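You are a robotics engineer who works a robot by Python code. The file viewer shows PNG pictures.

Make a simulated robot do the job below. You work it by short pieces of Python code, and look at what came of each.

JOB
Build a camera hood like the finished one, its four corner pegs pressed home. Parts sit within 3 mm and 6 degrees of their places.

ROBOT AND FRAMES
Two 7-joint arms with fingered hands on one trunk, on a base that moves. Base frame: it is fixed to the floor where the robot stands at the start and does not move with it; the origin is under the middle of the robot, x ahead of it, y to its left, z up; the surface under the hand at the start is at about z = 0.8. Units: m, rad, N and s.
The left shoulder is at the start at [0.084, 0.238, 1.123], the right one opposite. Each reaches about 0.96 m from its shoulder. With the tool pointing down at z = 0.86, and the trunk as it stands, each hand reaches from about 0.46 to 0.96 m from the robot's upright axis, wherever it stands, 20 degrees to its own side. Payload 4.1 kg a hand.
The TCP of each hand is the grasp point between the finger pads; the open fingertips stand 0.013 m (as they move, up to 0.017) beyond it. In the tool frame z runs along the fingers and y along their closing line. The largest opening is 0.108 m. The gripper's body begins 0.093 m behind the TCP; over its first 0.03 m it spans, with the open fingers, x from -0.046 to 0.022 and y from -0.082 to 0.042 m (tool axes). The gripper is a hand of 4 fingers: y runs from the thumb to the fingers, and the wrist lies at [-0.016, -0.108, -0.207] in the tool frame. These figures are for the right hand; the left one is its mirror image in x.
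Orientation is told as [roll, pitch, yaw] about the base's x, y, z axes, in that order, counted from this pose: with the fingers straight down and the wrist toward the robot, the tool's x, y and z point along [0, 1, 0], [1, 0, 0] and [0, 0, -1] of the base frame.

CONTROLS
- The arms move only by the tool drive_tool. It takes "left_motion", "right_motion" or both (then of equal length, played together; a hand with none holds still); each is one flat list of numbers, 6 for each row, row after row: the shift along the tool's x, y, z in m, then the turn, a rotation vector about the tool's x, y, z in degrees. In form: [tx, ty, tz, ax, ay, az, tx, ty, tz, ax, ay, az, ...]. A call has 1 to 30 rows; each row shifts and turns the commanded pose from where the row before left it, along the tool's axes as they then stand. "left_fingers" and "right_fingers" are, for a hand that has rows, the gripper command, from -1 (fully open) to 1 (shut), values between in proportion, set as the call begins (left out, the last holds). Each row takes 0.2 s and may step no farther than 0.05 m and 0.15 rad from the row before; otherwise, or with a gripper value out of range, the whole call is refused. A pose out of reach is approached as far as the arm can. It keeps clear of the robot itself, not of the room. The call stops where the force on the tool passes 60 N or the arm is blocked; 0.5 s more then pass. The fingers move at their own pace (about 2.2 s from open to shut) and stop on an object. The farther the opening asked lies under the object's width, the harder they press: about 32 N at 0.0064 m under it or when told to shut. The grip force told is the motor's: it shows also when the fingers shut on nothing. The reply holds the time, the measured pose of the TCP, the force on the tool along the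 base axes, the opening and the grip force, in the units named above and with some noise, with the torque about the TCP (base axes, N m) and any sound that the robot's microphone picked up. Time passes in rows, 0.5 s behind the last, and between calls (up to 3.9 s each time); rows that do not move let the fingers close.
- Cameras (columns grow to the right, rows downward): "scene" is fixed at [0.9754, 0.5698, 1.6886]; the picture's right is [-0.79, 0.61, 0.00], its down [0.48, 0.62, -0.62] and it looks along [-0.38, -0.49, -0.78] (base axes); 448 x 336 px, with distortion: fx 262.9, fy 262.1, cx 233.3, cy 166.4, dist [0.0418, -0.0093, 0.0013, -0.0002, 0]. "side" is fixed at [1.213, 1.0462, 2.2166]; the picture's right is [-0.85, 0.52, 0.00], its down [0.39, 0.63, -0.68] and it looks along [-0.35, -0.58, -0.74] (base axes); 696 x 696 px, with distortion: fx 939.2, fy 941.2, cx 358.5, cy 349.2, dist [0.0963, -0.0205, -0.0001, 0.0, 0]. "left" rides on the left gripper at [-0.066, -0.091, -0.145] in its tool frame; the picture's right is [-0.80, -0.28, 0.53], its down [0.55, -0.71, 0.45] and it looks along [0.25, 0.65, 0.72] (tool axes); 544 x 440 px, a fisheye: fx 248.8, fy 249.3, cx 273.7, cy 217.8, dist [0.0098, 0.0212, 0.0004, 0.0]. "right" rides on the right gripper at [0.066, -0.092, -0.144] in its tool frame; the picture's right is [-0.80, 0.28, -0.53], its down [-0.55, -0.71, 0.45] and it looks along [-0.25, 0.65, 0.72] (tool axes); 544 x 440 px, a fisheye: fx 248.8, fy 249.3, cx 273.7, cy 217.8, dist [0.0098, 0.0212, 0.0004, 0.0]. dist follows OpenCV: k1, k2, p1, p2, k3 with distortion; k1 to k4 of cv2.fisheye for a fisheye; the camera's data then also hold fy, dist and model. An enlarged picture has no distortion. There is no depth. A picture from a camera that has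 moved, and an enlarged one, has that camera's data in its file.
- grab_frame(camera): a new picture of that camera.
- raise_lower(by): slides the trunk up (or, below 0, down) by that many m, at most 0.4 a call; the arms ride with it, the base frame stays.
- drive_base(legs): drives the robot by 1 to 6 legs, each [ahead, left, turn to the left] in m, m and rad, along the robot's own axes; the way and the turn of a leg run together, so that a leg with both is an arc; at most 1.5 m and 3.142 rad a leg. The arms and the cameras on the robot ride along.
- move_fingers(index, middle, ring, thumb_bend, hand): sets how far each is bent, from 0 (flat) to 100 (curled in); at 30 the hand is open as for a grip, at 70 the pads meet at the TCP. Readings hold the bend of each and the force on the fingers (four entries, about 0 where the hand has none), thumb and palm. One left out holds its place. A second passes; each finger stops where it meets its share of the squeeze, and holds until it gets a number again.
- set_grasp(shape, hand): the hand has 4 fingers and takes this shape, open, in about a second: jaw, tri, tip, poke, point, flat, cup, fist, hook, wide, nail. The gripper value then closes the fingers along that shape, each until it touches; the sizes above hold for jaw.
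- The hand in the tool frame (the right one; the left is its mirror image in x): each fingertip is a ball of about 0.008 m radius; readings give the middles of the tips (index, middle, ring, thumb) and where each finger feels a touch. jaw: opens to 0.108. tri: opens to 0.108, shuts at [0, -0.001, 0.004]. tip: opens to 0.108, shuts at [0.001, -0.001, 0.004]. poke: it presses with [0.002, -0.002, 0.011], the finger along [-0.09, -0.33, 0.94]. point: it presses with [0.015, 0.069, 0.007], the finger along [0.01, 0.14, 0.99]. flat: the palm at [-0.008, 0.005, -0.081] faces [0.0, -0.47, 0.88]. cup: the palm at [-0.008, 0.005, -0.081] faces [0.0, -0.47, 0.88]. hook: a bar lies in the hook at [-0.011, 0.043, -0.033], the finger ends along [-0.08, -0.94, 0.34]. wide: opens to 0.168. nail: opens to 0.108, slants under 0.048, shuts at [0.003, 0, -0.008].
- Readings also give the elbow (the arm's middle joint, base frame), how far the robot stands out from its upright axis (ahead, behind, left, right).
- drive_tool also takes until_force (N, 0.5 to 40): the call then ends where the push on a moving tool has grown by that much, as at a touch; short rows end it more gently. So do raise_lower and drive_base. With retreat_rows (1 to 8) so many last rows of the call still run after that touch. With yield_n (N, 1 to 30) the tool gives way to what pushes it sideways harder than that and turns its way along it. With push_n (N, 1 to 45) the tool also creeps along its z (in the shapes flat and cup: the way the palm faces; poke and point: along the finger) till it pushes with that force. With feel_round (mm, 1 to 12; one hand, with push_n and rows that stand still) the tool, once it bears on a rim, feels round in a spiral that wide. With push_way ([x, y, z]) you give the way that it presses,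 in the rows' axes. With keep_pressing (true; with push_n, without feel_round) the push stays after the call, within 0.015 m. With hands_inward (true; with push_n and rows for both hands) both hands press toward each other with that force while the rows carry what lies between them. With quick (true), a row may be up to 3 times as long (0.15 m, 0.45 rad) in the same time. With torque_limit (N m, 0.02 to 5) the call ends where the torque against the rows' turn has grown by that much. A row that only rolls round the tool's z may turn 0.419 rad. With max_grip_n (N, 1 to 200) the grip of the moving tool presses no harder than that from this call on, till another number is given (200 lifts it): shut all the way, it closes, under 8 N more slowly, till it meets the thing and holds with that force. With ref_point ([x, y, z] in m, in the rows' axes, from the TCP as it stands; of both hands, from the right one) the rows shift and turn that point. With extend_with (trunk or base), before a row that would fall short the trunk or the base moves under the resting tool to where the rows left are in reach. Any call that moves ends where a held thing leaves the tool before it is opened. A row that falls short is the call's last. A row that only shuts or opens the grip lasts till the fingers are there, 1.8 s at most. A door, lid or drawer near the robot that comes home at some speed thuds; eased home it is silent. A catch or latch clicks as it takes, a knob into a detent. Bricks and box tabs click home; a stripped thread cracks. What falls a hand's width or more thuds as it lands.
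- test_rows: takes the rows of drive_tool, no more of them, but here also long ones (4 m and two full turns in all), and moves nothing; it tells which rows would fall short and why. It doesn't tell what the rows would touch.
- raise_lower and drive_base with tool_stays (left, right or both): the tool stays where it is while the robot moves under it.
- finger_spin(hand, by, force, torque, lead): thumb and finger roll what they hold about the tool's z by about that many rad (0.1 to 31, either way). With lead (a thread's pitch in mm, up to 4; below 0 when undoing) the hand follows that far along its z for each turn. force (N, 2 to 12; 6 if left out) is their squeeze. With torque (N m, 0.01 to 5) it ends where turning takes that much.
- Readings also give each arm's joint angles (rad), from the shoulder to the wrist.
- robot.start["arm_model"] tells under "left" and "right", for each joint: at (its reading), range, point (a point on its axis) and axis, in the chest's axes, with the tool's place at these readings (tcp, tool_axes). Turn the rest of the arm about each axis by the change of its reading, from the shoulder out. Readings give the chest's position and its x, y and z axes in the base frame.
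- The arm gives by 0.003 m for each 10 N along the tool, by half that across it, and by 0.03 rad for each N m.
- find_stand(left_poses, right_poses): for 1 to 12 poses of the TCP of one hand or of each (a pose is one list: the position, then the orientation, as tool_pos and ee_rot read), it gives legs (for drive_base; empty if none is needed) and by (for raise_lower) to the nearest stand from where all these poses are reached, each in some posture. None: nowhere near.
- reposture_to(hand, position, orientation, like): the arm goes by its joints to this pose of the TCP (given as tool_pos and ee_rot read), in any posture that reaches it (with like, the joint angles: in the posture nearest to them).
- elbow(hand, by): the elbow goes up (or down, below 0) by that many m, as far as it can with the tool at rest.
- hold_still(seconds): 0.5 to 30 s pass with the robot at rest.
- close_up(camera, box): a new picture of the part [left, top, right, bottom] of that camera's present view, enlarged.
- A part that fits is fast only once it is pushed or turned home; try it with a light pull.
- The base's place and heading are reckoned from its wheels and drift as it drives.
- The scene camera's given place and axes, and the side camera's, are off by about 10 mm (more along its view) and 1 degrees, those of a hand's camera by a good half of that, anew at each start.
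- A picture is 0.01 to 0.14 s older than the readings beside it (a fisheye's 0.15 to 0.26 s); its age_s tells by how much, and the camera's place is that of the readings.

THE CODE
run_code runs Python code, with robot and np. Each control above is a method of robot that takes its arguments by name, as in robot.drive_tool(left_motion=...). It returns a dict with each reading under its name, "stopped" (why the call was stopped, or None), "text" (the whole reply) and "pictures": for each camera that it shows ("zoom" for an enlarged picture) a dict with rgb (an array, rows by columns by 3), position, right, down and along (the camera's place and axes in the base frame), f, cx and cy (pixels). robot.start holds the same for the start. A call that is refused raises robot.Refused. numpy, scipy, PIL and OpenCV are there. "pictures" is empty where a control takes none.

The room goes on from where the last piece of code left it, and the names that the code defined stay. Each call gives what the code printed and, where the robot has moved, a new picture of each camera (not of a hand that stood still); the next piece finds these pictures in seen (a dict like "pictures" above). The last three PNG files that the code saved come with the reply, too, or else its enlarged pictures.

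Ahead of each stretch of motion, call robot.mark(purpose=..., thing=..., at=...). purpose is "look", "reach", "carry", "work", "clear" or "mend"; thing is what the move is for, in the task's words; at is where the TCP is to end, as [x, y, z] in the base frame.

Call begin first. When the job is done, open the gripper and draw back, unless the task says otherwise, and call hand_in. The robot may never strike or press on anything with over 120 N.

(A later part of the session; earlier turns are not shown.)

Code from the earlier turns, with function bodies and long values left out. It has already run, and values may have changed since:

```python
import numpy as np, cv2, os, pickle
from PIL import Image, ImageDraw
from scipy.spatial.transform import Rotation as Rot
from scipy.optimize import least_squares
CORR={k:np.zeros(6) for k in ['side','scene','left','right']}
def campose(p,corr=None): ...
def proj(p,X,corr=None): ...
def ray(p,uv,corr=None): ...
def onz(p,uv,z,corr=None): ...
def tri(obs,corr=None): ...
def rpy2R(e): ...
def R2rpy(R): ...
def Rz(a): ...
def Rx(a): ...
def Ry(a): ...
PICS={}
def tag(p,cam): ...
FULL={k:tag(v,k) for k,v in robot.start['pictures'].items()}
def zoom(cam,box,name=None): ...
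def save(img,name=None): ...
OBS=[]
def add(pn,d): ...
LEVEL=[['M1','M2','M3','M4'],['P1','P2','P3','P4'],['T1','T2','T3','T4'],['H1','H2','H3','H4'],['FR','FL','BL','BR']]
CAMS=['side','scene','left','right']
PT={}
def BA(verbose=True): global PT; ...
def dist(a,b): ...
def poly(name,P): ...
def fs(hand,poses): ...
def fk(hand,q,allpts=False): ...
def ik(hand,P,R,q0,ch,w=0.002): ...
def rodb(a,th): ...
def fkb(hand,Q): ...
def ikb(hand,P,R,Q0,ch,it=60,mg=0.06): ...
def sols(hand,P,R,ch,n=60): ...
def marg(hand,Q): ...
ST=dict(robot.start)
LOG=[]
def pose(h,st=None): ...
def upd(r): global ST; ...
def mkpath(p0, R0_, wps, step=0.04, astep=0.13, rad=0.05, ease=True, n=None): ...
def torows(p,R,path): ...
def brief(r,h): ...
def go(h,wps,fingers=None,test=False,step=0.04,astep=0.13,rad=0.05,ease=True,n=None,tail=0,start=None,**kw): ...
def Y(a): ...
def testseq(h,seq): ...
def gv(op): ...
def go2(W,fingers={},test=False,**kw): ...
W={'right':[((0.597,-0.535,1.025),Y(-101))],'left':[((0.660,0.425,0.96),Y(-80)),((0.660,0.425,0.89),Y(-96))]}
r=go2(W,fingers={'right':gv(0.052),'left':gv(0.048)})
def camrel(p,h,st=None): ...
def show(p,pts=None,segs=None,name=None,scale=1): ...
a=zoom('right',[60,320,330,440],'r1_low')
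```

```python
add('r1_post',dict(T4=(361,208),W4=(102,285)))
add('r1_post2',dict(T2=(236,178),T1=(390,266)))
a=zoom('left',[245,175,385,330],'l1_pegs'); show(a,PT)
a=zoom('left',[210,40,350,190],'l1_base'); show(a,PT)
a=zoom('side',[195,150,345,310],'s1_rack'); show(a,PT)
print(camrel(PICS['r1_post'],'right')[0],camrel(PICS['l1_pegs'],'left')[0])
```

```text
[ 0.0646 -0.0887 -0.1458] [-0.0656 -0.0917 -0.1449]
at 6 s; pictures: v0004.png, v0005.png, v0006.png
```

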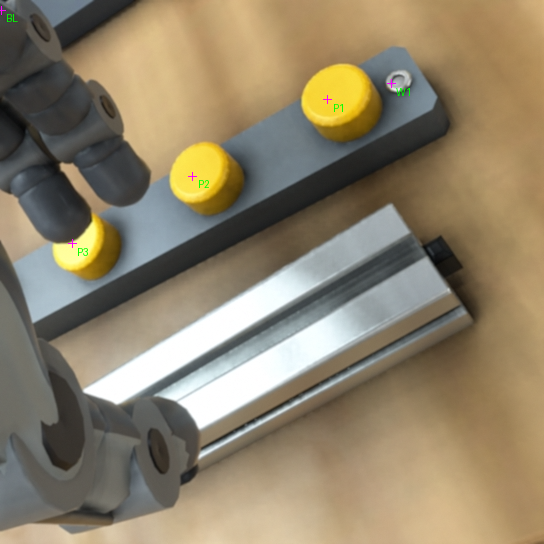

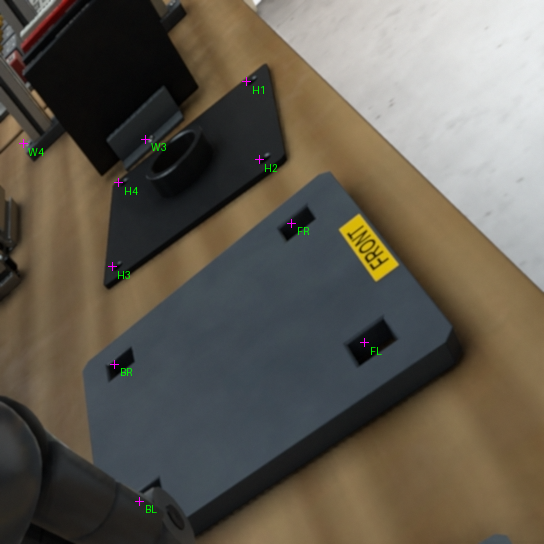

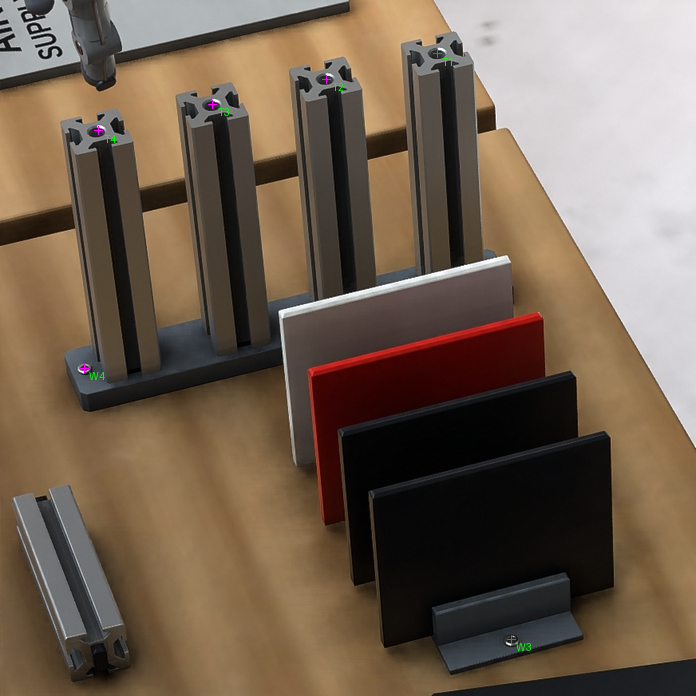

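```python
add('l1_pegs',dict(P1=(337,95),P2=(202,172),W1=(398,80)))
add('l1_base',dict(FR=(296.5,222.5),FL=(371,341),BR=(120,364),W3=(150,138),H1=(252,79),H2=(265,157),H3=(117,265)))
add('r1_low',dict(G1=(295,199),G2=(320,208),G3=(217,362),G4=(177,354)))
add('s_rails2',dict(G1=(199,147),G2=(276,130),G3=(353,322),G4=(272,341)))
LEVEL.append(['G1','G2','G3','G4'])
STATE={}
for n,p in PICS.items(): STATE[n]=dict(ST) if n[1]=='1' and n[2]=='_' else {k:v for k,v in robot.start.items() if k not in('pictures','arm_model')}
BA()
def rep():
    for a,b in [('FR','FL'),('FL','BL'),('BL','BR'),('BR','FR'),('M1','M2'),('M2','M3'),('H1','H2'),('H2','H3'),('T1','T4'),('P1','P4'),('G1','G4')]:
        d=PT[b]-PT[a]; print(a,b,'%.4f %.2f'%(np.linalg.norm(d),np.degrees(np.arctan2(d[1],d[0]))),end='; ')
    print('rms',np.sqrt(np.mean([np.sum((proj(PICS[a],PT[b])[0]-u)**2) for a,b,u in OBS])))
rep()
A_res=(dict(PT),{k:v.copy() for k,v in CORR.items()})
PICS_A=dict(PICS)
NOM={'left':np.array([-0.066,-0.091,-0.145]),'right':np.array([0.066,-0.092,-0.144])}
for n,p in PICS_A.items():
    if p['cam'] in NOM:
        P,R=pose(p['cam'],STATE[n]); q=dict(p); q['position']=P+R@NOM[p['cam']]; PICS[n]=q
BA(False); rep(); print(CORR); print({k:PT[k] for k in ['T4','FL','P1']})
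PICS.update(PICS_A); PT=dict(A_res[0]); CORR.update(A_res[1])
```

```text
side [ -0.3693  -1.9934 -12.5806] [0.412  0.5479 0.3681]
scene [-10.9916   1.9947  10.0589] [-0.0709 -0.3057  0.9976]
left [-2.6305  0.5535  4.4215] [-0.4228 -0.3192  0.0418]
right [ 0.3553  6.8848 -7.8443] [-0.796  -0.0865 -0.2241]
BL [0.6808 0.1991 0.8194] [('c_base', np.float64(1.1)), ('s_base', np.float64(0.3)), ('r_base', np.float64(0.5)), ('l_base', np.float64(0.9))]
BR [0.6542 0.0612 0.8194] [('c_base', np.float64(0.6)), ('s_base', np.float64(1.0)), ('r_base', np.float64(0.2)), ('l_base', np.float64(0.3)), ('l1_base', np.float64(1.1))]
FL [0.543  0.2258 0.8194] [('c_base', np.float64(0.3)), ('s_base', np.float64(0.3)), ('l_base', np.float64(0.5)), ('l1_base', np.float64(0.2))]
FR [0.5158 0.0875 0.8195] [('c_base', np.float64(0.5)), ('s_base', np.float64(0.4)), ('r_base', np.float64(1.3)), ('l_base', np.float64(1.0)), ('l1_base', np.float64(0.8))]
G1 [ 0.6942 -0.4495  0.8355] [('r1_low', np.float64(1.2)), ('s_rails2', np.float64(0.3))]
G2 [ 0.6662 -0.4433  0.8355] [('r1_low', np.float64(1.0)), ('s_rails2', np.float64(0.5))]
G3 [ 0.6882 -0.3363  0.8355] [('r1_low', np.float64(0.9)), ('s_rails2', np.float64(0.4))]
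G4 [ 0.7167 -0.3425  0.8355] [('r1_low', np.float64(0.7)), ('s_rails2', np.float64(0.4))]
H1 [ 0.4356 -0.169   0.8093] [('s_lid', np.float64(0.2)), ('r_lid', np.float64(0.6)), ('l1_base', np.float64(1.0))]
H2 [ 0.4864 -0.0384  0.8093] [('s_lid', np.float64(0.2)), ('r_lid', np.float64(0.3)), ('l1_base', np.float64(1.2))]
H3 [ 0.6171 -0.089   0.8093] [('s_lid', np.float64(0.7)), ('r_lid', np.float64(0.8)), ('l_base', np.float64(1.0)), ('l1_base', np.float64(0.4))]
H4 [ 0.566  -0.2206  0.8093] [('s_lid', np.float64(0.2)), ('r_lid', np.float64(0.3))]
M1 [ 0.8203 -0.1573  0.9848] [('s_model', np.float64(1.5)), ('r_model', np.float64(1.7)), ('l_model', np.float64(0.7)), ('c_model', np.float64(0.6))]
M2 [ 0.7984 -0.0187  0.9848] [('s_model', np.float64(0.5)), ('r_model', np.float64(1.0)), ('l_model', np.float64(1.4)), ('c_model', np.float64(0.9))]
M3 [0.9375 0.0036 0.9849] [('s_model', np.float64(0.8)), ('r_model', np.float64(1.3)), ('l_model', np.float64(1.1)), ('c_model', np.float64(0.3))]
M4 [ 0.9598 -0.1349  0.9848] [('s_model', np.float64(0.2)), ('r_model', np.float64(0.3)), ('l_model', np.float64(0.1)), ('c_model', np.float64(0.7))]
P1 [0.593  0.3719 0.832 ] [('s_pegs', np.float64(0.1)), ('l_pegs', np.float64(0.9)), ('c_base', np.float64(0.9)), ('l1_pegs', np.float64(0.5))]
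P2 [0.6419 0.3626 0.8319] [('s_pegs', np.float64(0.4)), ('l_pegs', np.float64(0.6)), ('r_rails', np.float64(1.2)), ('c_base', np.float64(0.1)), ('l1_pegs', np.float64(0.4))]
P3 [0.691  0.3534 0.832 ] [('s_pegs', np.float64(0.2)), ('l_pegs', np.float64(0.2)), ('r_rails', np.float64(0.5)), ('c_base', np.float64(0.2))]
P4 [0.7402 0.3439 0.832 ] [('s_pegs', np.float64(0.3)), ('l_pegs', np.float64(0.9)), ('r_rails', np.float64(0.9)), ('c_base', np.float64(0.6))]
T1 [ 0.4126 -0.4998  0.9675] [('s_posts', np.float64(0.7)), ('r1_post2', np.float64(0.4))]
T2 [ 0.4715 -0.5107  0.9675] [('s_posts', np.float64(0.6)), ('r_posts', np.float64(1.3)), ('r1_post2', np.float64(0.4))]
T3 [ 0.5304 -0.5222  0.9675] [('s_posts', np.float64(0.2)), ('r_posts', np.float64(0.1))]
T4 [ 0.5893 -0.5333  0.9675] [('s_posts', np.float64(1.0)), ('r_posts', np.float64(1.3)), ('r1_post', np.float64(0.6))]
W1 [0.5751 0.3753 0.823 ] [('s_pegs', np.float64(0.2)), ('l_pegs', np.float64(0.9)), ('l1_pegs', np.float64(0.9))]
W2 [0.7582 0.3408 0.8228] [('s_pegs', np.float64(0.3)), ('r_rails', np.float64(1.1))]
W3 [ 0.5208 -0.2508  0.8095] [('s_posts', np.float64(0.3)), ('r_posts', np.float64(0.4)), ('s_lid', np.float64(1.0)), ('r_lid', np.float64(0.8)), ('l1_base', np.float64(0.3))]
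W4 [ 0.6126 -0.5378  0.8202] [('s_posts', np.float64(0.8)), ('r_posts', np.float64(1.5)), ('r1_post', np.float64(0.2))]
FR FL 0.1409 78.86; FL BL 0.1404 -10.96; BL BR 0.1405 -100.92; BR FR 0.1409 169.22; M1 M2 0.1403 98.99; M2 M3 0.1409 9.11; H1 H2 0.1401 68.75; H2 H3 0.1402 -21.18; T1 T4 0.1799 -10.72; P1 P4 0.1498 -10.78; G1 G4 0.1093 78.11; rms 0.7492111424736356
FR FL 0.1402 79.13; FL BL 0.1398 -10.68; BL BR 0.1398 -100.68; BR FR 0.1403 169.49; M1 M2 0.1396 99.25; M2 M3 0.1403 9.38; H1 H2 0.1394 69.00; H2 H3 0.1395 -20.90; T1 T4 0.1788 -10.47; P1 P4 0.1491 -10.51; G1 G4 0.1088 78.36; rms 0.7210617446110255
{'side': array([ 0.0028, -0.0022, -0.005 ,  0.007 ,  0.0077,  0.0022]), 'scene': array([-0.0096,  0.0021,  0.0141, -0.001 , -0.0065,  0.013 ]), 'left': array([-0.002 , -0.0012,  0.0045, -0.0104, -0.0067, -0.0025]), 'right': array([ 0.0008,  0.0066, -0.0064, -0.0113, -0.0033, -0.0065])}
{'T4': array([ 0.5915, -0.5314,  0.9663]), 'FL': array([0.5425, 0.2251, 0.8203]), 'P1': array([0.5916, 0.3707, 0.8328])}
at 6 s; pictures: none, as the robot has not moved
```

```python
def ballsegs(p,C,r=0.008,col=(0,255,0)):
    o,R=campose(p); d=C-o; D=np.linalg.norm(d); d/=D; u=np.cross(d,[0,0,1.]); u/=np.linalg.norm(u); v=np.cross(d,u)
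    t=np.linspace(0,2*np.pi,25); Pp=[C+r*(u*np.cos(a)+v*np.sin(a)) for a in t]
    return [(Pp[i],Pp[i+1],col) for i in range(24)]
def tips(h,st=None):
    st=st or ST; P,R=pose(h,st); return P+np.array(st[h+'_fingertips'])@R.T
a=zoom('right',[235,185,345,325],'r1_tips'); show(a,segs=sum([ballsegs(a,c) for c in tips('right')[[0,1,3]]],[]),scale=2)
a=zoom('left',[220,200,320,340],'l1_tips'); show(a,segs=sum([ballsegs(a,c) for c in tips('left')[[0,1,3]]],[]),scale=2)
a=zoom('side',[160,90,240,190],'s1_tips'); show(a,segs=sum([ballsegs(a,c) for c in tips('right')[[0,1,3]]],[]))
```

```text
at 6 s; pictures: v0007.png, v0008.png, v0009.png
```

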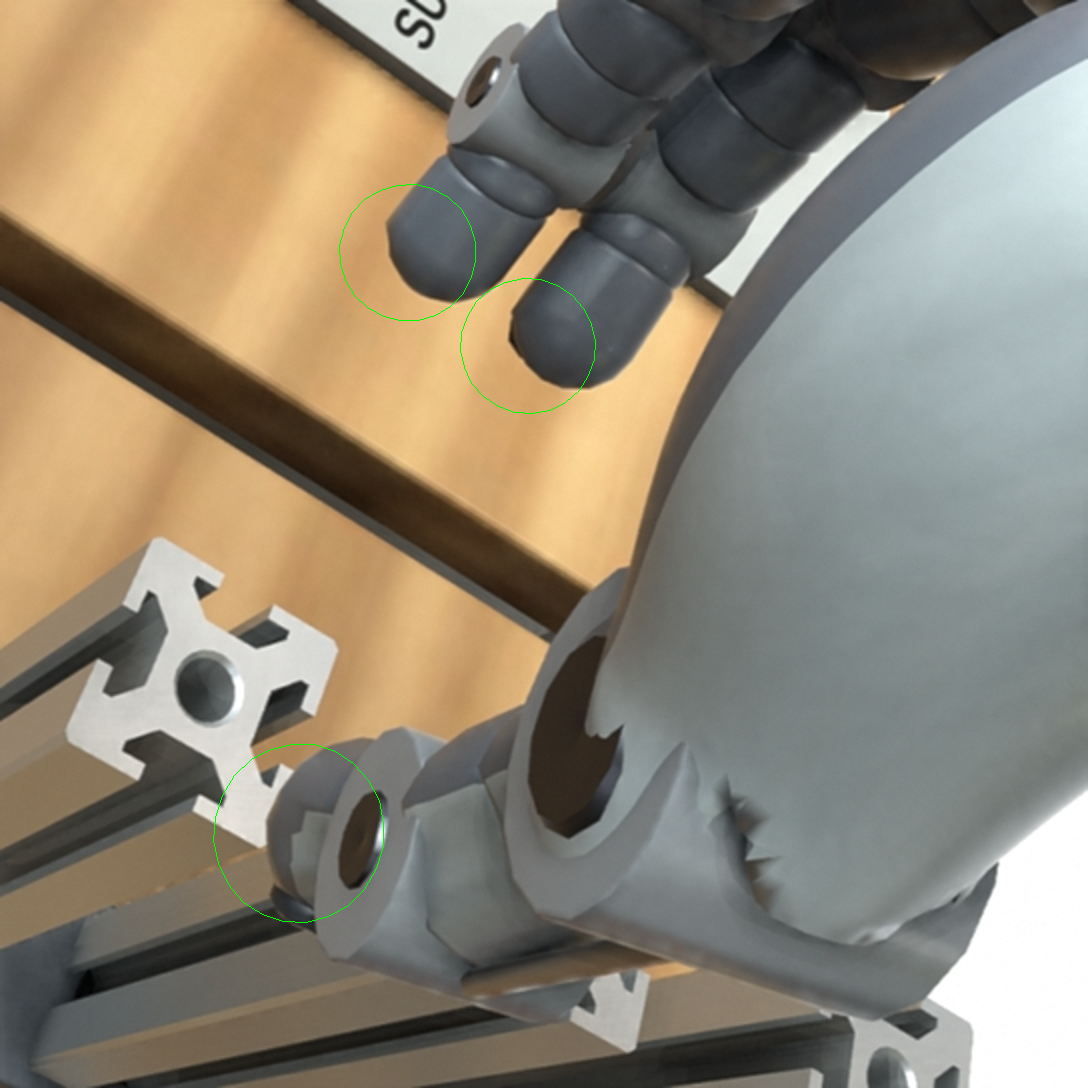

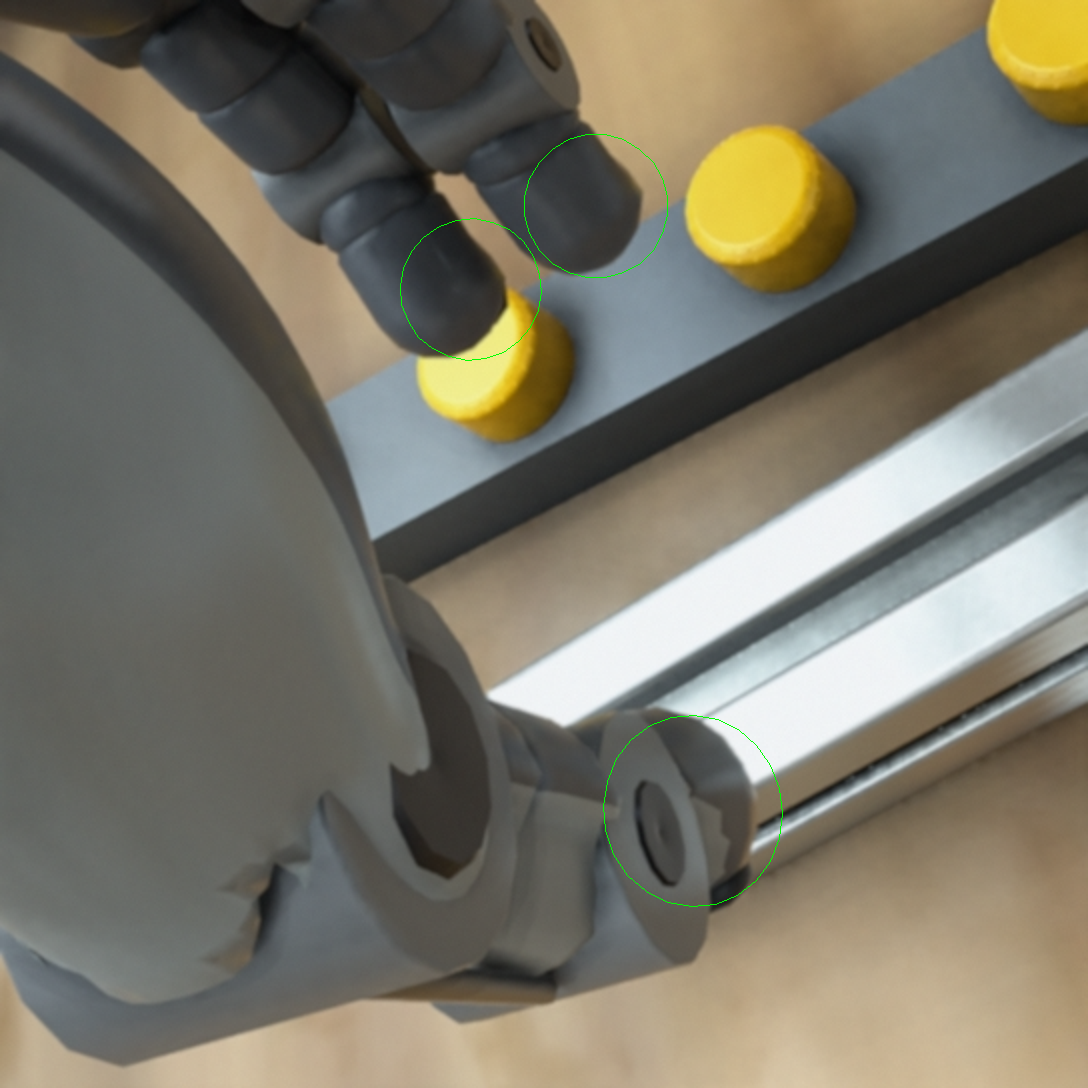

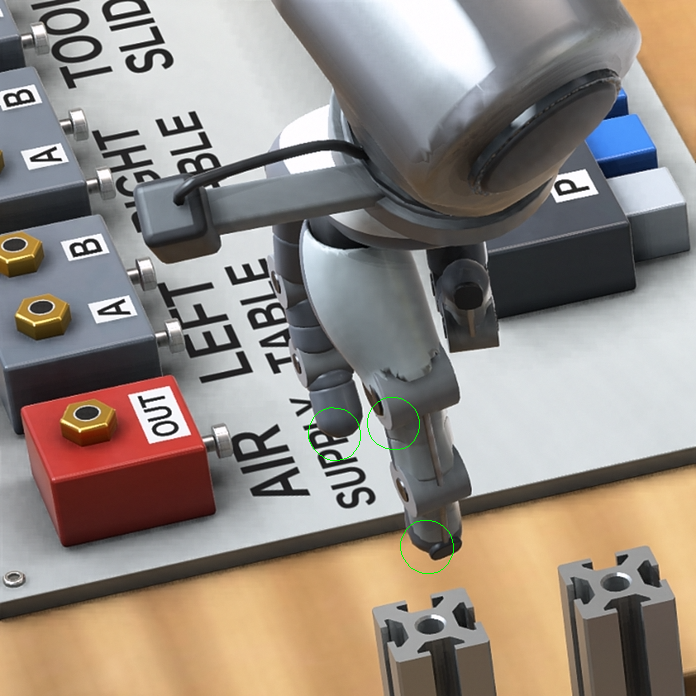

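```python
def orth(M):
    u,s,vt=np.linalg.svd(M); return u@vt
RCN={'right':orth(np.array([[-0.7978,-0.5487,-0.2495],[0.2832,-0.7066,0.6486],[-0.5321,0.447,0.7191]]))}
RCN['left']=np.diag([-1,1,1.])@RCN['right']@np.diag([-1,1,1.])
NOM={'left':np.array([-0.0657,-0.0914,-0.1446]),'right':np.array([0.0657,-0.0914,-0.1446])}
def toolcam(p):
    h=p['cam']; R=orth(np.array([p['right'],p['down'],p['along']]).T)@RCN[h].T
    return np.array(p['position'])-R@NOM[h],R
for n in ['r_base','r1_post','l_base','l1_base']:
    P,R=toolcam(PICS[n]); P2,R2=pose(PICS[n]['cam'],STATE[n]); print(n,(P-P2)*1000,np.degrees(Rot.from_matrix(R@R2.T).as_rotvec()))
TIPOBS=[]
def addtip(pn,hpn,d):
    h=PICS[hpn]['cam']; P,R=toolcam(PICS[hpn])
    for i,u in d.items(): TIPOBS.append((pn,h,P,R,np.array(ST[h+'_fingertips'][i]),np.array(u,float)))
addtip('r1_tips','r1_tips',{0:(226,118.5),1:(287,162.5),3:(176.5,411)})
addtip('l1_tips','l1_tips',{0:(288.5,103.5),1:(220.5,145.5),3:(334,398.5)})
addtip('s1_tips','r1_tips',{0:(334,412),3:(433,528)})
TOFF={'left':np.zeros(3),'right':np.zeros(3)}
def BA(verbose=True):
    global PT
    names=sorted(set(o[1] for o in OBS)); X0=[]
    for n in names:
        ob=[(PICS[a],u) for a,b,u in OBS if b==n]
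        X0.append(PT[n] if n in PT else (tri(ob)[0] if len(ob)>1 else onz(ob[0][0],ob[0][1],0.93)[0]))
    x0=np.r_[np.concatenate([CORR[c] for c in CAMS]),TOFF['left'],TOFF['right'],np.array(X0).ravel()]
    byp={}
    for a,b,u in OBS: byp.setdefault(a,[]).append((names.index(b),u))
    def f(x):
        c={k:x[6*i:6*i+6] for i,k in enumerate(CAMS)}; to={'left':x[24:27],'right':x[27:30]}; X=x[30:].reshape(-1,3); out=[]
        for a,l in byp.items():
            out.append(((proj(PICS[a],X[[i for i,u in l]],c)-np.array([u for i,u in l]))/1.0).ravel())
        for a,h,P,R,t,u in TIPOBS: out.append((proj(PICS[a],P+R@(t+to[h]),c)[0]-u)/2.0)
        out.append(x[24:30]/0.0007)
        for k in CAMS:
            s=[.01,.01,.015,.012,.012,.012] if k in('side','scene') else [.005,.005,.007,.007,.007,.007]
            out.append(c[k]/s)
        for g in LEVEL:
            z=np.array([X[names.index(n),2] for n in g if n in names]); out.append((z-z.mean())/0.0002)
        return np.concatenate(out)
    s=least_squares(f,x0,loss='soft_l1',x_scale=0.001)
    for i,k in enumerate(CAMS): CORR[k]=s.x[6*i:6*i+6].copy()
    TOFF['left']=s.x[24:27].copy(); TOFF['right']=s.x[27:30].copy()
    PT={n:s.x[30+3*i:33+3*i].copy() for i,n in enumerate(names)}
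    if verbose:
        for k in CAMS: print(k,CORR[k][:3]*1000,np.degrees(CORR[k][3:]))
        print(TOFF)
        print([(a,np.round(proj(PICS[a],P+R@(t+TOFF[h]))[0]-u,1)) for a,h,P,R,t,u in TIPOBS])
        for n in names: print(n,PT[n],' '.join('%s:%.1f'%(a,np.linalg.norm(proj(PICS[a],PT[n])[0]-u)) for a,b,u in OBS if b==n))
BA(); rep()
```

```text
r_base [-0.1544 -0.9506 -0.0303] [-0.0125 -0.0346 -0.0638]
r1_post [-1.5924 -2.4592  1.2609] [0.0127 0.0468 0.0635]
l_base [ 1.6461 -0.8547  1.7327] [-0.1069  0.012  -0.0184]
l1_base [0.2243 0.3154 0.2819] [ 0.0077 -0.0228  0.0197]
side [-0.578  -0.1845 -9.6192] [0.3988 0.5554 0.3241]
scene [-11.1921   3.5594  13.0011] [-0.0984 -0.2903  0.9521]
left [-0.5928  1.3966  6.2213] [-0.4985 -0.3817  0.0738]
right [-1.5933  7.9912 -5.2504] [-0.8185 -0.1148 -0.2433]
{'left': array([0.0005, 0.    , 0.0003]), 'right': array([-0.001 , -0.0008, -0.0004])}
[('r1_tips', array([-0.1, -1.3])), ('r1_tips', array([-0.8,  1.9])), ('r1_tips', array([ 0.1, -2.6])), ('l1_tips', array([-1.1, -2.3])), ('l1_tips', array([ 4.1, -2.4])), ('l1_tips', array([-0.3,  7.4])), ('s1_tips', array([4.5, 2.5])), ('s1_tips', array([-1.8, -0.8]))]
BL [0.6807 0.1992 0.8163] c_base:1.1 s_base:0.3 r_base:0.6 l_base:0.8
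BR [0.6542 0.0613 0.8164] c_base:0.6 s_base:0.9 r_base:0.1 l_base:0.2 l1_base:1.1
FL [0.5429 0.2258 0.8163] c_base:0.3 s_base:0.4 l_base:0.6 l1_base:0.2
FR [0.5158 0.0876 0.8164] c_base:0.6 s_base:0.4 r_base:1.5 l_base:1.4 l1_base:0.8
G1 [ 0.6943 -0.4494  0.8318] r1_low:0.9 s_rails2:0.3
G2 [ 0.6663 -0.4432  0.8318] r1_low:1.3 s_rails2:0.5
G3 [ 0.6883 -0.3362  0.8318] r1_low:1.2 s_rails2:0.4
G4 [ 0.7168 -0.3424  0.8319] r1_low:0.4 s_rails2:0.4
H1 [ 0.4358 -0.1687  0.8062] s_lid:0.3 r_lid:0.5 l1_base:0.9
H2 [ 0.4865 -0.0382  0.8062] s_lid:0.3 r_lid:0.3 l1_base:1.1
H3 [ 0.6172 -0.0887  0.8062] s_lid:0.6 r_lid:0.9 l_base:0.9 l1_base:0.5
H4 [ 0.5662 -0.2202  0.8062] s_lid:0.2 r_lid:0.3
M1 [ 0.8204 -0.157   0.9814] s_model:1.6 r_model:1.9 l_model:0.8 c_model:0.5
M2 [ 0.7983 -0.0186  0.9814] s_model:0.6 r_model:1.0 l_model:1.5 c_model:0.8
M3 [0.9374 0.0038 0.9815] s_model:0.7 r_model:1.1 l_model:1.1 c_model:0.3
M4 [ 0.9598 -0.1345  0.9814] s_model:0.2 r_model:0.4 l_model:0.0 c_model:0.7
P1 [0.5928 0.3719 0.8289] s_pegs:0.1 l_pegs:1.0 c_base:0.9 l1_pegs:0.7
P2 [0.6417 0.3626 0.8288] s_pegs:0.4 l_pegs:0.7 r_rails:1.3 c_base:0.1 l1_pegs:0.5
P3 [0.6908 0.3534 0.8289] s_pegs:0.1 l_pegs:0.3 r_rails:0.4 c_base:0.2
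P4 [0.74   0.3439 0.8289] s_pegs:0.2 l_pegs:0.8 r_rails:0.8 c_base:0.6
T1 [ 0.4126 -0.5002  0.9638] s_posts:0.9 r1_post2:0.5
T2 [ 0.4716 -0.511   0.9638] s_posts:0.4 r_posts:1.6 r1_post2:0.7
T3 [ 0.5307 -0.5223  0.9638] s_posts:0.2 r_posts:0.2
T4 [ 0.5895 -0.5336  0.9637] s_posts:1.3 r_posts:0.9 r1_post:0.5
W1 [0.5749 0.3753 0.82  ] s_pegs:0.1 l_pegs:0.8 l1_pegs:0.7
W2 [0.758  0.3408 0.8196] s_pegs:0.3 r_rails:1.1
W3 [ 0.521  -0.2504  0.8063] s_posts:0.3 r_posts:0.2 s_lid:0.9 r_lid:0.6 l1_base:0.4
W4 [ 0.6128 -0.5381  0.8162] s_posts:0.5 r_posts:1.3 r1_post:0.2
FR FL 0.1408 78.90; FL BL 0.1404 -10.91; BL BR 0.1404 -100.90; BR FR 0.1409 169.25; M1 M2 0.1402 99.03; M2 M3 0.1409 9.12; H1 H2 0.1400 68.78; H2 H3 0.1401 -21.16; T1 T4 0.1800 -10.71; P1 P4 0.1498 -10.75; G1 G4 0.1093 78.12; rms 0.7666473135832738
at 6 s; pictures: none, as the robot has not moved
```

```python
CMD={}
for h in ['left','right']:
    P0,Rr=pose(h,LOG[1]); Pt,Rt=W[h][-1]; Rc=Y(0)
    CMD[h]=(P0+Rc@Rr.T@(np.array(Pt)-P0),Rc@Rr.T@Rt)
def tp(h):
    p=tag(robot.grab_frame(camera=h)['pictures'][h],h); FULL[h]=p
    P,R=toolcam(p); return P+R@TOFF[h],R
def rv(R): return np.degrees(Rot.from_matrix(R).as_rotvec())
def bias(h,pr=False):
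    P,R=tp(h); b=(P-CMD[h][0],R@CMD[h][1].T)
    if pr: print(h,'true',P,np.round(np.degrees(R2rpy(R)),2),'bias',np.round(b[0]*1000,1),np.round(rv(b[1]),2))
    return b
def mv(h,wps,fingers=None,b='cur',test=False,step=0.04,astep=0.13,rad=0.05,ease=True,n=None,tail=0,**kw):
    if isinstance(b,str): b=bias(h)
    if b is None: b=(np.zeros(3),np.eye(3))
    w=[(np.array(p,float)-b[0],None if R is None else b[1].T@R) for p,R in wps]
    p,R=CMD[h]; path=mkpath(p,R,w,step,astep,rad,ease,n); rows=torows(p,R,path)+[0.]*6*tail
    if test:
        print(len(rows)//6,'rows:',robot.test_rows(**{h+'_motion':rows})['text'].split('\n')[0]); return
    a={h+'_motion':rows,**kw}
    if fingers is not None: a[h+'_fingers']=float(fingers)
    r=upd(robot.drive_tool(**a)); brief(r,h)
    CMD[h]=path[-1]
    if r['stopped'] or 'push_n' in kw or 'yield_n' in kw: CMD[h]=pose(h)
    return r
def still(h,n=1,fingers=None,**kw):
    a={h+'_motion':[0.]*6*n,**kw}
    if fingers is not None: a[h+'_fingers']=float(fingers)
    r=upd(robot.drive_tool(**a)); brief(r,h)
    if r['stopped'] or 'push_n' in kw or 'yield_n' in kw: CMD[h]=pose(h)
    return r
def brief(r,h):
    s=f"t={r.get('t')} stop={r.get('stopped')} pos={r[h+'_tool_pos']} rot={np.round(np.degrees(r[h+'_ee_rot']),2)} F={r[h+'_wrist_force']} T={r[h+'_ft_torque']} open={r[h+'_opening']} grip={r[h+'_finger_force']}"
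    known=('t:','left_tool','right_tool','left_ee','right_ee','left_wrist_force:','right_wrist_force:','left_ft_torque:','right_ft_torque:','left_open','right_open','left_finger','right_finger','left_shape','right_shape','left_bend','right_bend','left_joint','right_joint','left_elbow','right_elbow','trunk','robot x','stands','chest','left joints','right joints')
    ex=[l for l in r['text'].split('\n') if l and not l.startswith(known)]
    print(s,*ex)
bias('right',True); bias('left',True)
R=Y(-100.8); G=np.array([*PT['T4'][:2],0.964-0.025])-R@np.array([-0.0005,0.0003,0])
robot.mark(purpose='reach',thing='first post',at=list(map(float,G)))
r=mv('right',[(G+[0,0,0.045],R),(G,R)],step=0.025,rad=0.015)
bias('right',True); print(G)
a=zoom('right',[215,175,345,325],'r2_tips'); 
a=zoom('side',[170,130,270,250],'s2_tips')
```

```text
right true [ 0.5937 -0.5363  1.0258] [  -0.11    0.29 -101.18] bias [-2.5 -1.3  1.2] [ 0.25  0.05 -0.06]
left true [0.661  0.4241 0.8926] [  0.25   0.07 -96.12] bias [ 0.8 -1.   2.4] [-0.02 -0.2  -0.12]
t=7.7 stop=None pos=[0.592, -0.5321, 0.9397] rot=[   0.06   -0.57 -100.67] F=[0.5, 0.0, 0.3] T=[0.01, 0.03, 0.01] open=0.0518 grip=0.1
right true [ 0.589  -0.5314  0.9412] [  -0.03   -0.52 -100.66] bias [-3.5  0.7  3.3] [-0.26  0.17  0.08]
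[ 0.5901 -0.5334  0.939 ]
at 8 s; pictures: scene, right, side, 068_zoom.png, 069_zoom.png
```

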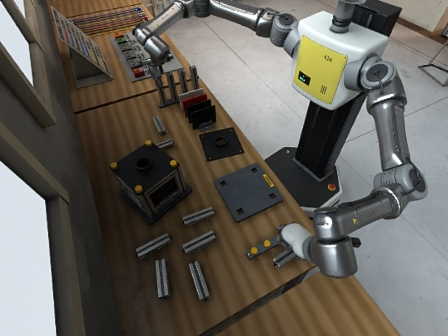

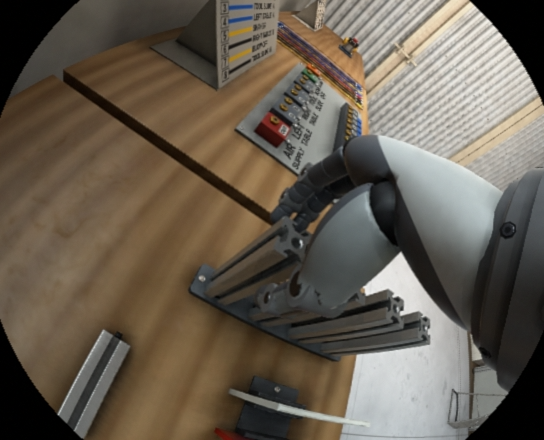

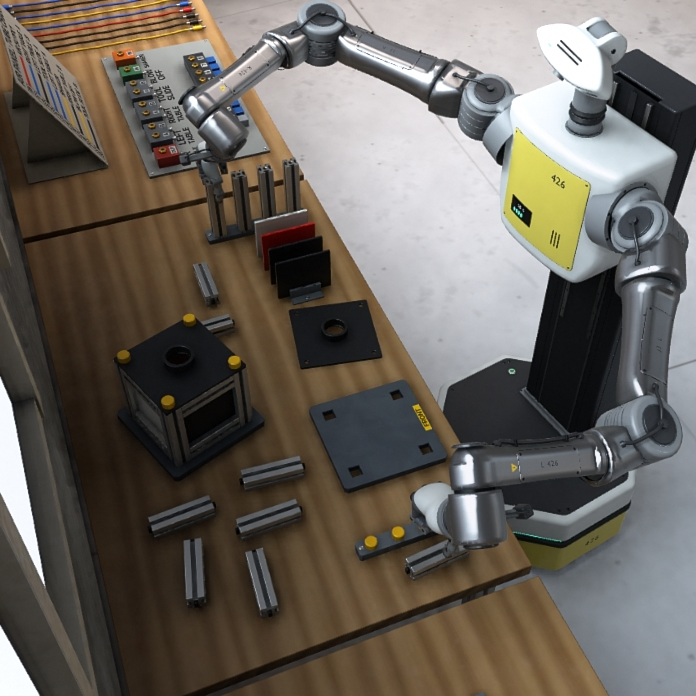

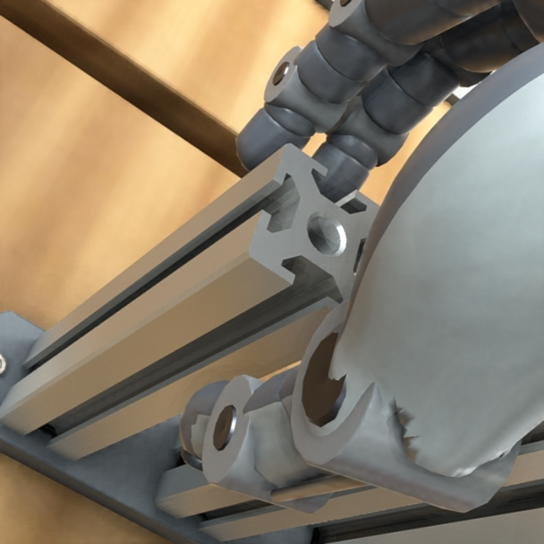

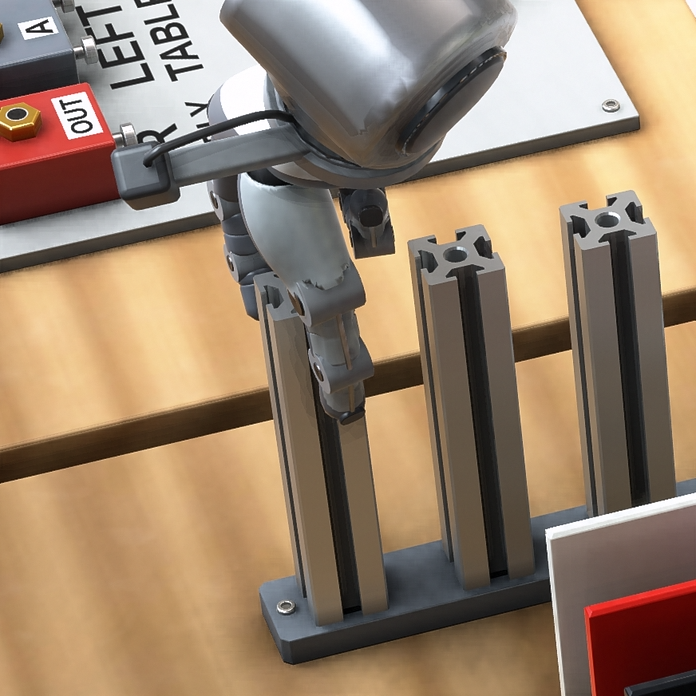

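```python
p=PICS['r2_tips']; P,R=tp('right')
print('pred',proj(p,PT['T4']),proj(p,PT['W4']))
X=onz(p,[(327,235),(289,143),(250,256),(340,302)],0.9638); print(X,(X-P)@R)
a=zoom('right',[180,255,250,325],'r2_foot'); show(a,PT)
a=zoom('right',[370,285,440,355],'r2_T1'); show(a,PT)
a=zoom('right',[215,175,345,325],'r2_tips'); show(a,PT)
```

```text
pred [[326.7128 221.2104]] [[ -6.9778 356.0097]]
[[ 0.5892 -0.5305  0.9638]
 [ 0.6007 -0.5477  0.9638]
 [ 0.6059 -0.5188  0.9638]
 [ 0.5848 -0.5174  0.9638]] [[-0.     -0.0007 -0.0226]
 [ 0.0144  0.0141 -0.0225]
 [ 0.0142 -0.0153 -0.0228]
 [-0.0067 -0.0128 -0.0228]]
at 8 s; pictures: v0010.png, v0011.png, v0012.png
```

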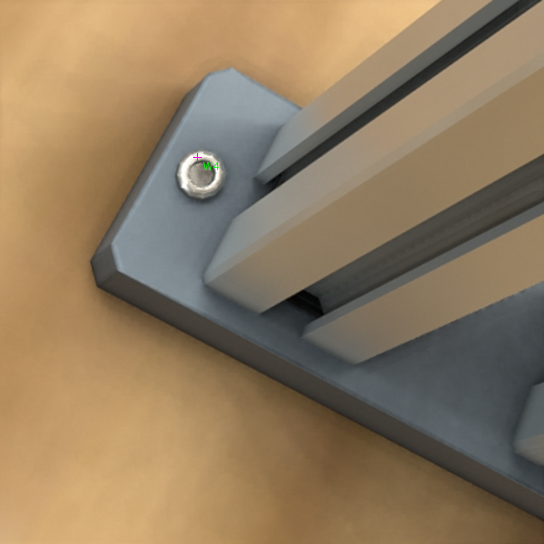

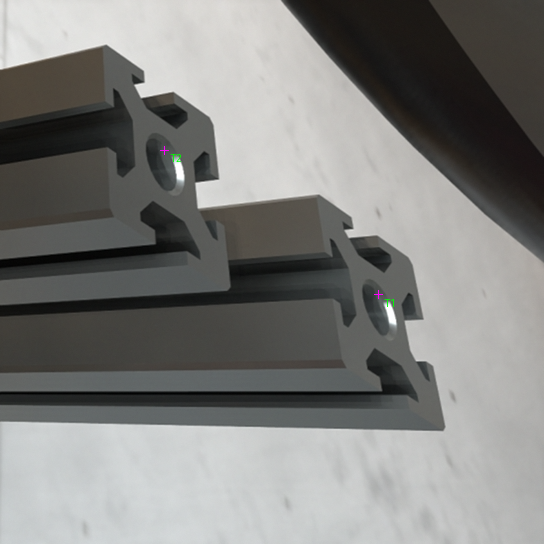

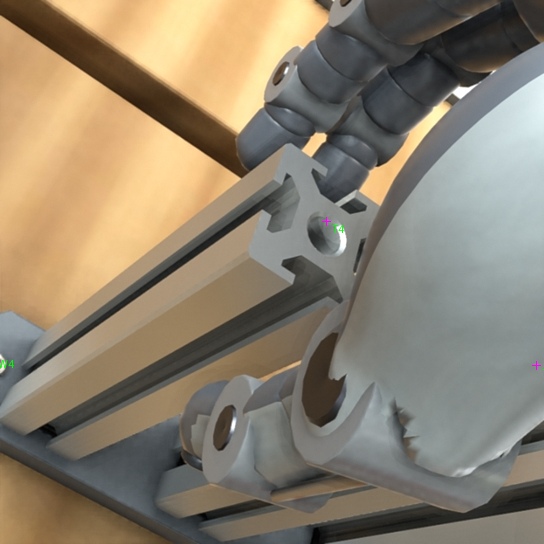

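```python
def shifted(p,d):
    # copy of a picture whose told pose is shifted by d[:3] and turned by d[3:] about the tool point (base axes)
    P,R=toolcam(p); Q=Rot.from_rotvec(d[3:]).as_matrix(); q=dict(p)
    q['position']=P+d[:3]+Q@(np.array(p['position'])-P)
    for k in ['right','down','along']: q[k]=Q@np.array(p[k])
    return q
def pnp(obs,sp=0.003,sr=0.01):
    def f(d): return np.r_[np.concatenate([proj(shifted(p,d),X)[0]-u for p,X,u in obs]),d[:3]/sp,d[3:]/sr]
    s=least_squares(f,np.zeros(6),x_scale=0.001,loss='soft_l1'); return s.x,s.fun[:-6].reshape(-1,2),np.sqrt(np.diag(np.linalg.inv(s.jac.T@s.jac)))
a=zoom('right',[50,320,150,440],'r2_g'); show(a,PT)
obs=[(PICS['r2_tips'],PT['T4'],(327,235)),(PICS['r2_foot'],PT['W4'],(201,174)),(PICS['r2_T1'],PT['T2'],(165,164)),(PICS['r2_T1'],PT['T1'],(380,310))]
d,res,sd=pnp(obs); print(d[:3]*1000,np.degrees(d[3:]),res,sd[:3]*1000,np.degrees(sd[3:]))
print(ST['right_joint angles'],LOG[2]['right_joint angles'])
```

```text
[ 1.4164 -1.8545  1.5394] [ 0.0085 -0.1303  0.0879] [[-0.1602 -0.5865]
 [ 0.0716  0.042 ]
 [ 0.2308  1.6613]
 [-0.1848 -0.6773]] [0.1986 0.2717 0.2168] [0.144  0.0837 0.1266]
[1.422, 1.396, -1.429, 1.457, -1.927, 1.792, -1.077] [1.559, 1.421, -1.405, 1.395, -1.906, 1.913, -1.197]
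at 8 s; pictures: v0013.png
```

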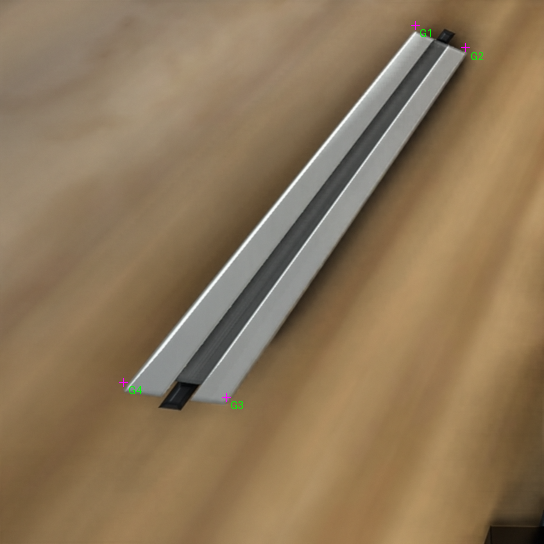

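```python
robot.mark(purpose='reach',thing='first post',at=list(map(float,G)))
r=still('right',1,fingers=1); print(r['right_fingertips'],r['right_finger forces'],r['right_bend'])
print([l for l in r['text'].split('\n') if 'touch' in l])
a=zoom('right',[180,175,345,335],'r3_tips')
a=zoom('side',[170,130,270,250],'s3_tips')
```

```text
t=9.6 stop=None pos=[0.592, -0.5323, 0.9394] rot=[   0.06   -0.57 -100.67] F=[-0.6, -0.1, -0.2] T=[-0.04, -0.01, 0.02] open=0.0233 grip=22.4 left_mean force: [-0.05, -0.11, -0.04] right_mean force: [-0.04, -0.21, 0.22] right_touch: [[0.0086, 0.011, 0.0046], [-0.0099, 0.0103, 0.0037], -, [0.0003, -0.0179, 0.0011]]
[[0.009, 0.0158, 0.0041], [-0.0104, 0.0162, 0.0031], [-0.0269, -0.0083, -0.0639], [-0.0016, -0.0187, 0.0018]] [6.7, 6.6, 0.0, 0.1, 22.2, 0.0] [65.0, 65.0, 98.0, 60.0]
['right_touch: [[0.0086, 0.011, 0.0046], [-0.0099, 0.0103, 0.0037], -, [0.0003, -0.0179, 0.0011]]']
at 10 s; pictures: scene, right, side, 077_zoom.png, 078_zoom.png
```

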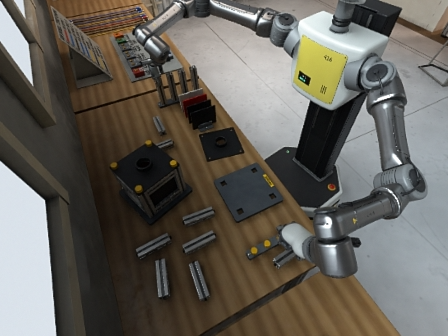

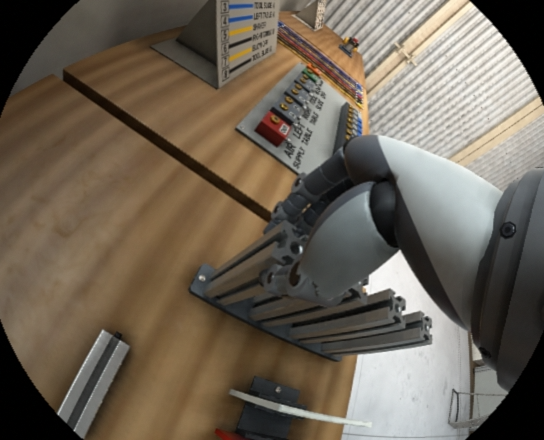

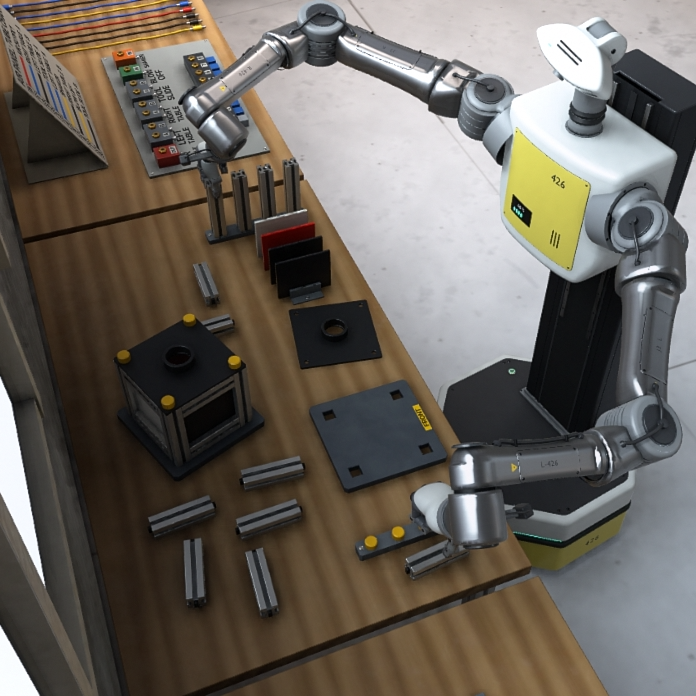

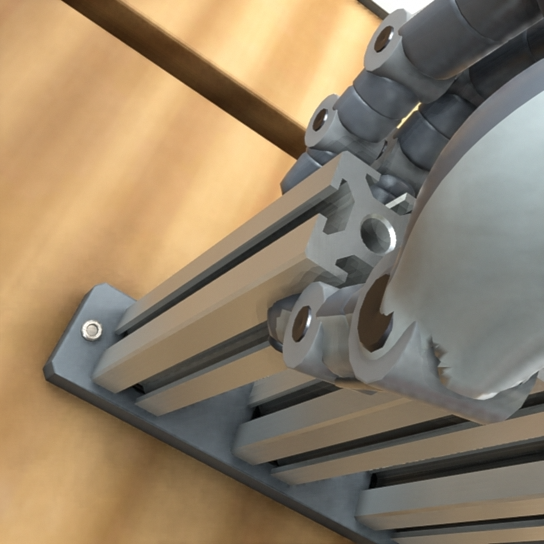

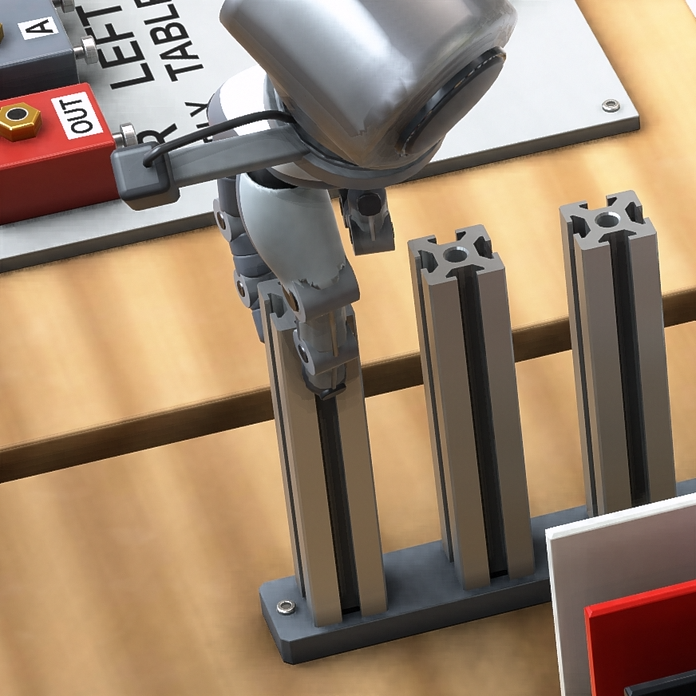

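```python
def rectify(p,C,u,v,half,n=600,grid=0.005):
    t=np.linspace(-half,half,n); U,V=np.meshgrid(t,-t)
    X=np.array(C)+U.reshape(-1,1)*u+V.reshape(-1,1)*v; uv=proj(p,X).astype(np.float32)
    im=cv2.remap(p['rgb'],uv[:,0].reshape(n,n),uv[:,1].reshape(n,n),cv2.INTER_CUBIC)
    if grid:
        for g in np.arange(-int(half/grid),int(half/grid)+1)*grid:
            k=int(round((g+half)/(2*half)*(n-1)))
            if 0<=k<n: im[k,::4]=(0,255,0); im[::4,k]=(0,255,0)
    return im
ux=Rz(-10.8)[:,0]; uy=Rz(-10.8)[:,1]
a=rectify(PICS['r1_post'],PT['T4'],ux,uy,0.02)
b=rectify(PICS['s_posts2'],PT['T3'],ux,uy,0.02)
save(np.hstack([a,b]))
a=rectify(PICS['r_base'],PT['FR'],ux,uy,0.02); b=rectify(PICS['s_base'],PT['FR'],ux,uy,0.02)
save(np.hstack([a,b]))
C=np.mean([PT[k] for k in ['FR','FL','BL','BR']],0)
a=rectify(PICS['s_base'],C,ux,uy,0.11,n=880,grid=0.01); save(a)
```

```text
at 10 s; pictures: v0014.png, v0015.png, v0016.png
```

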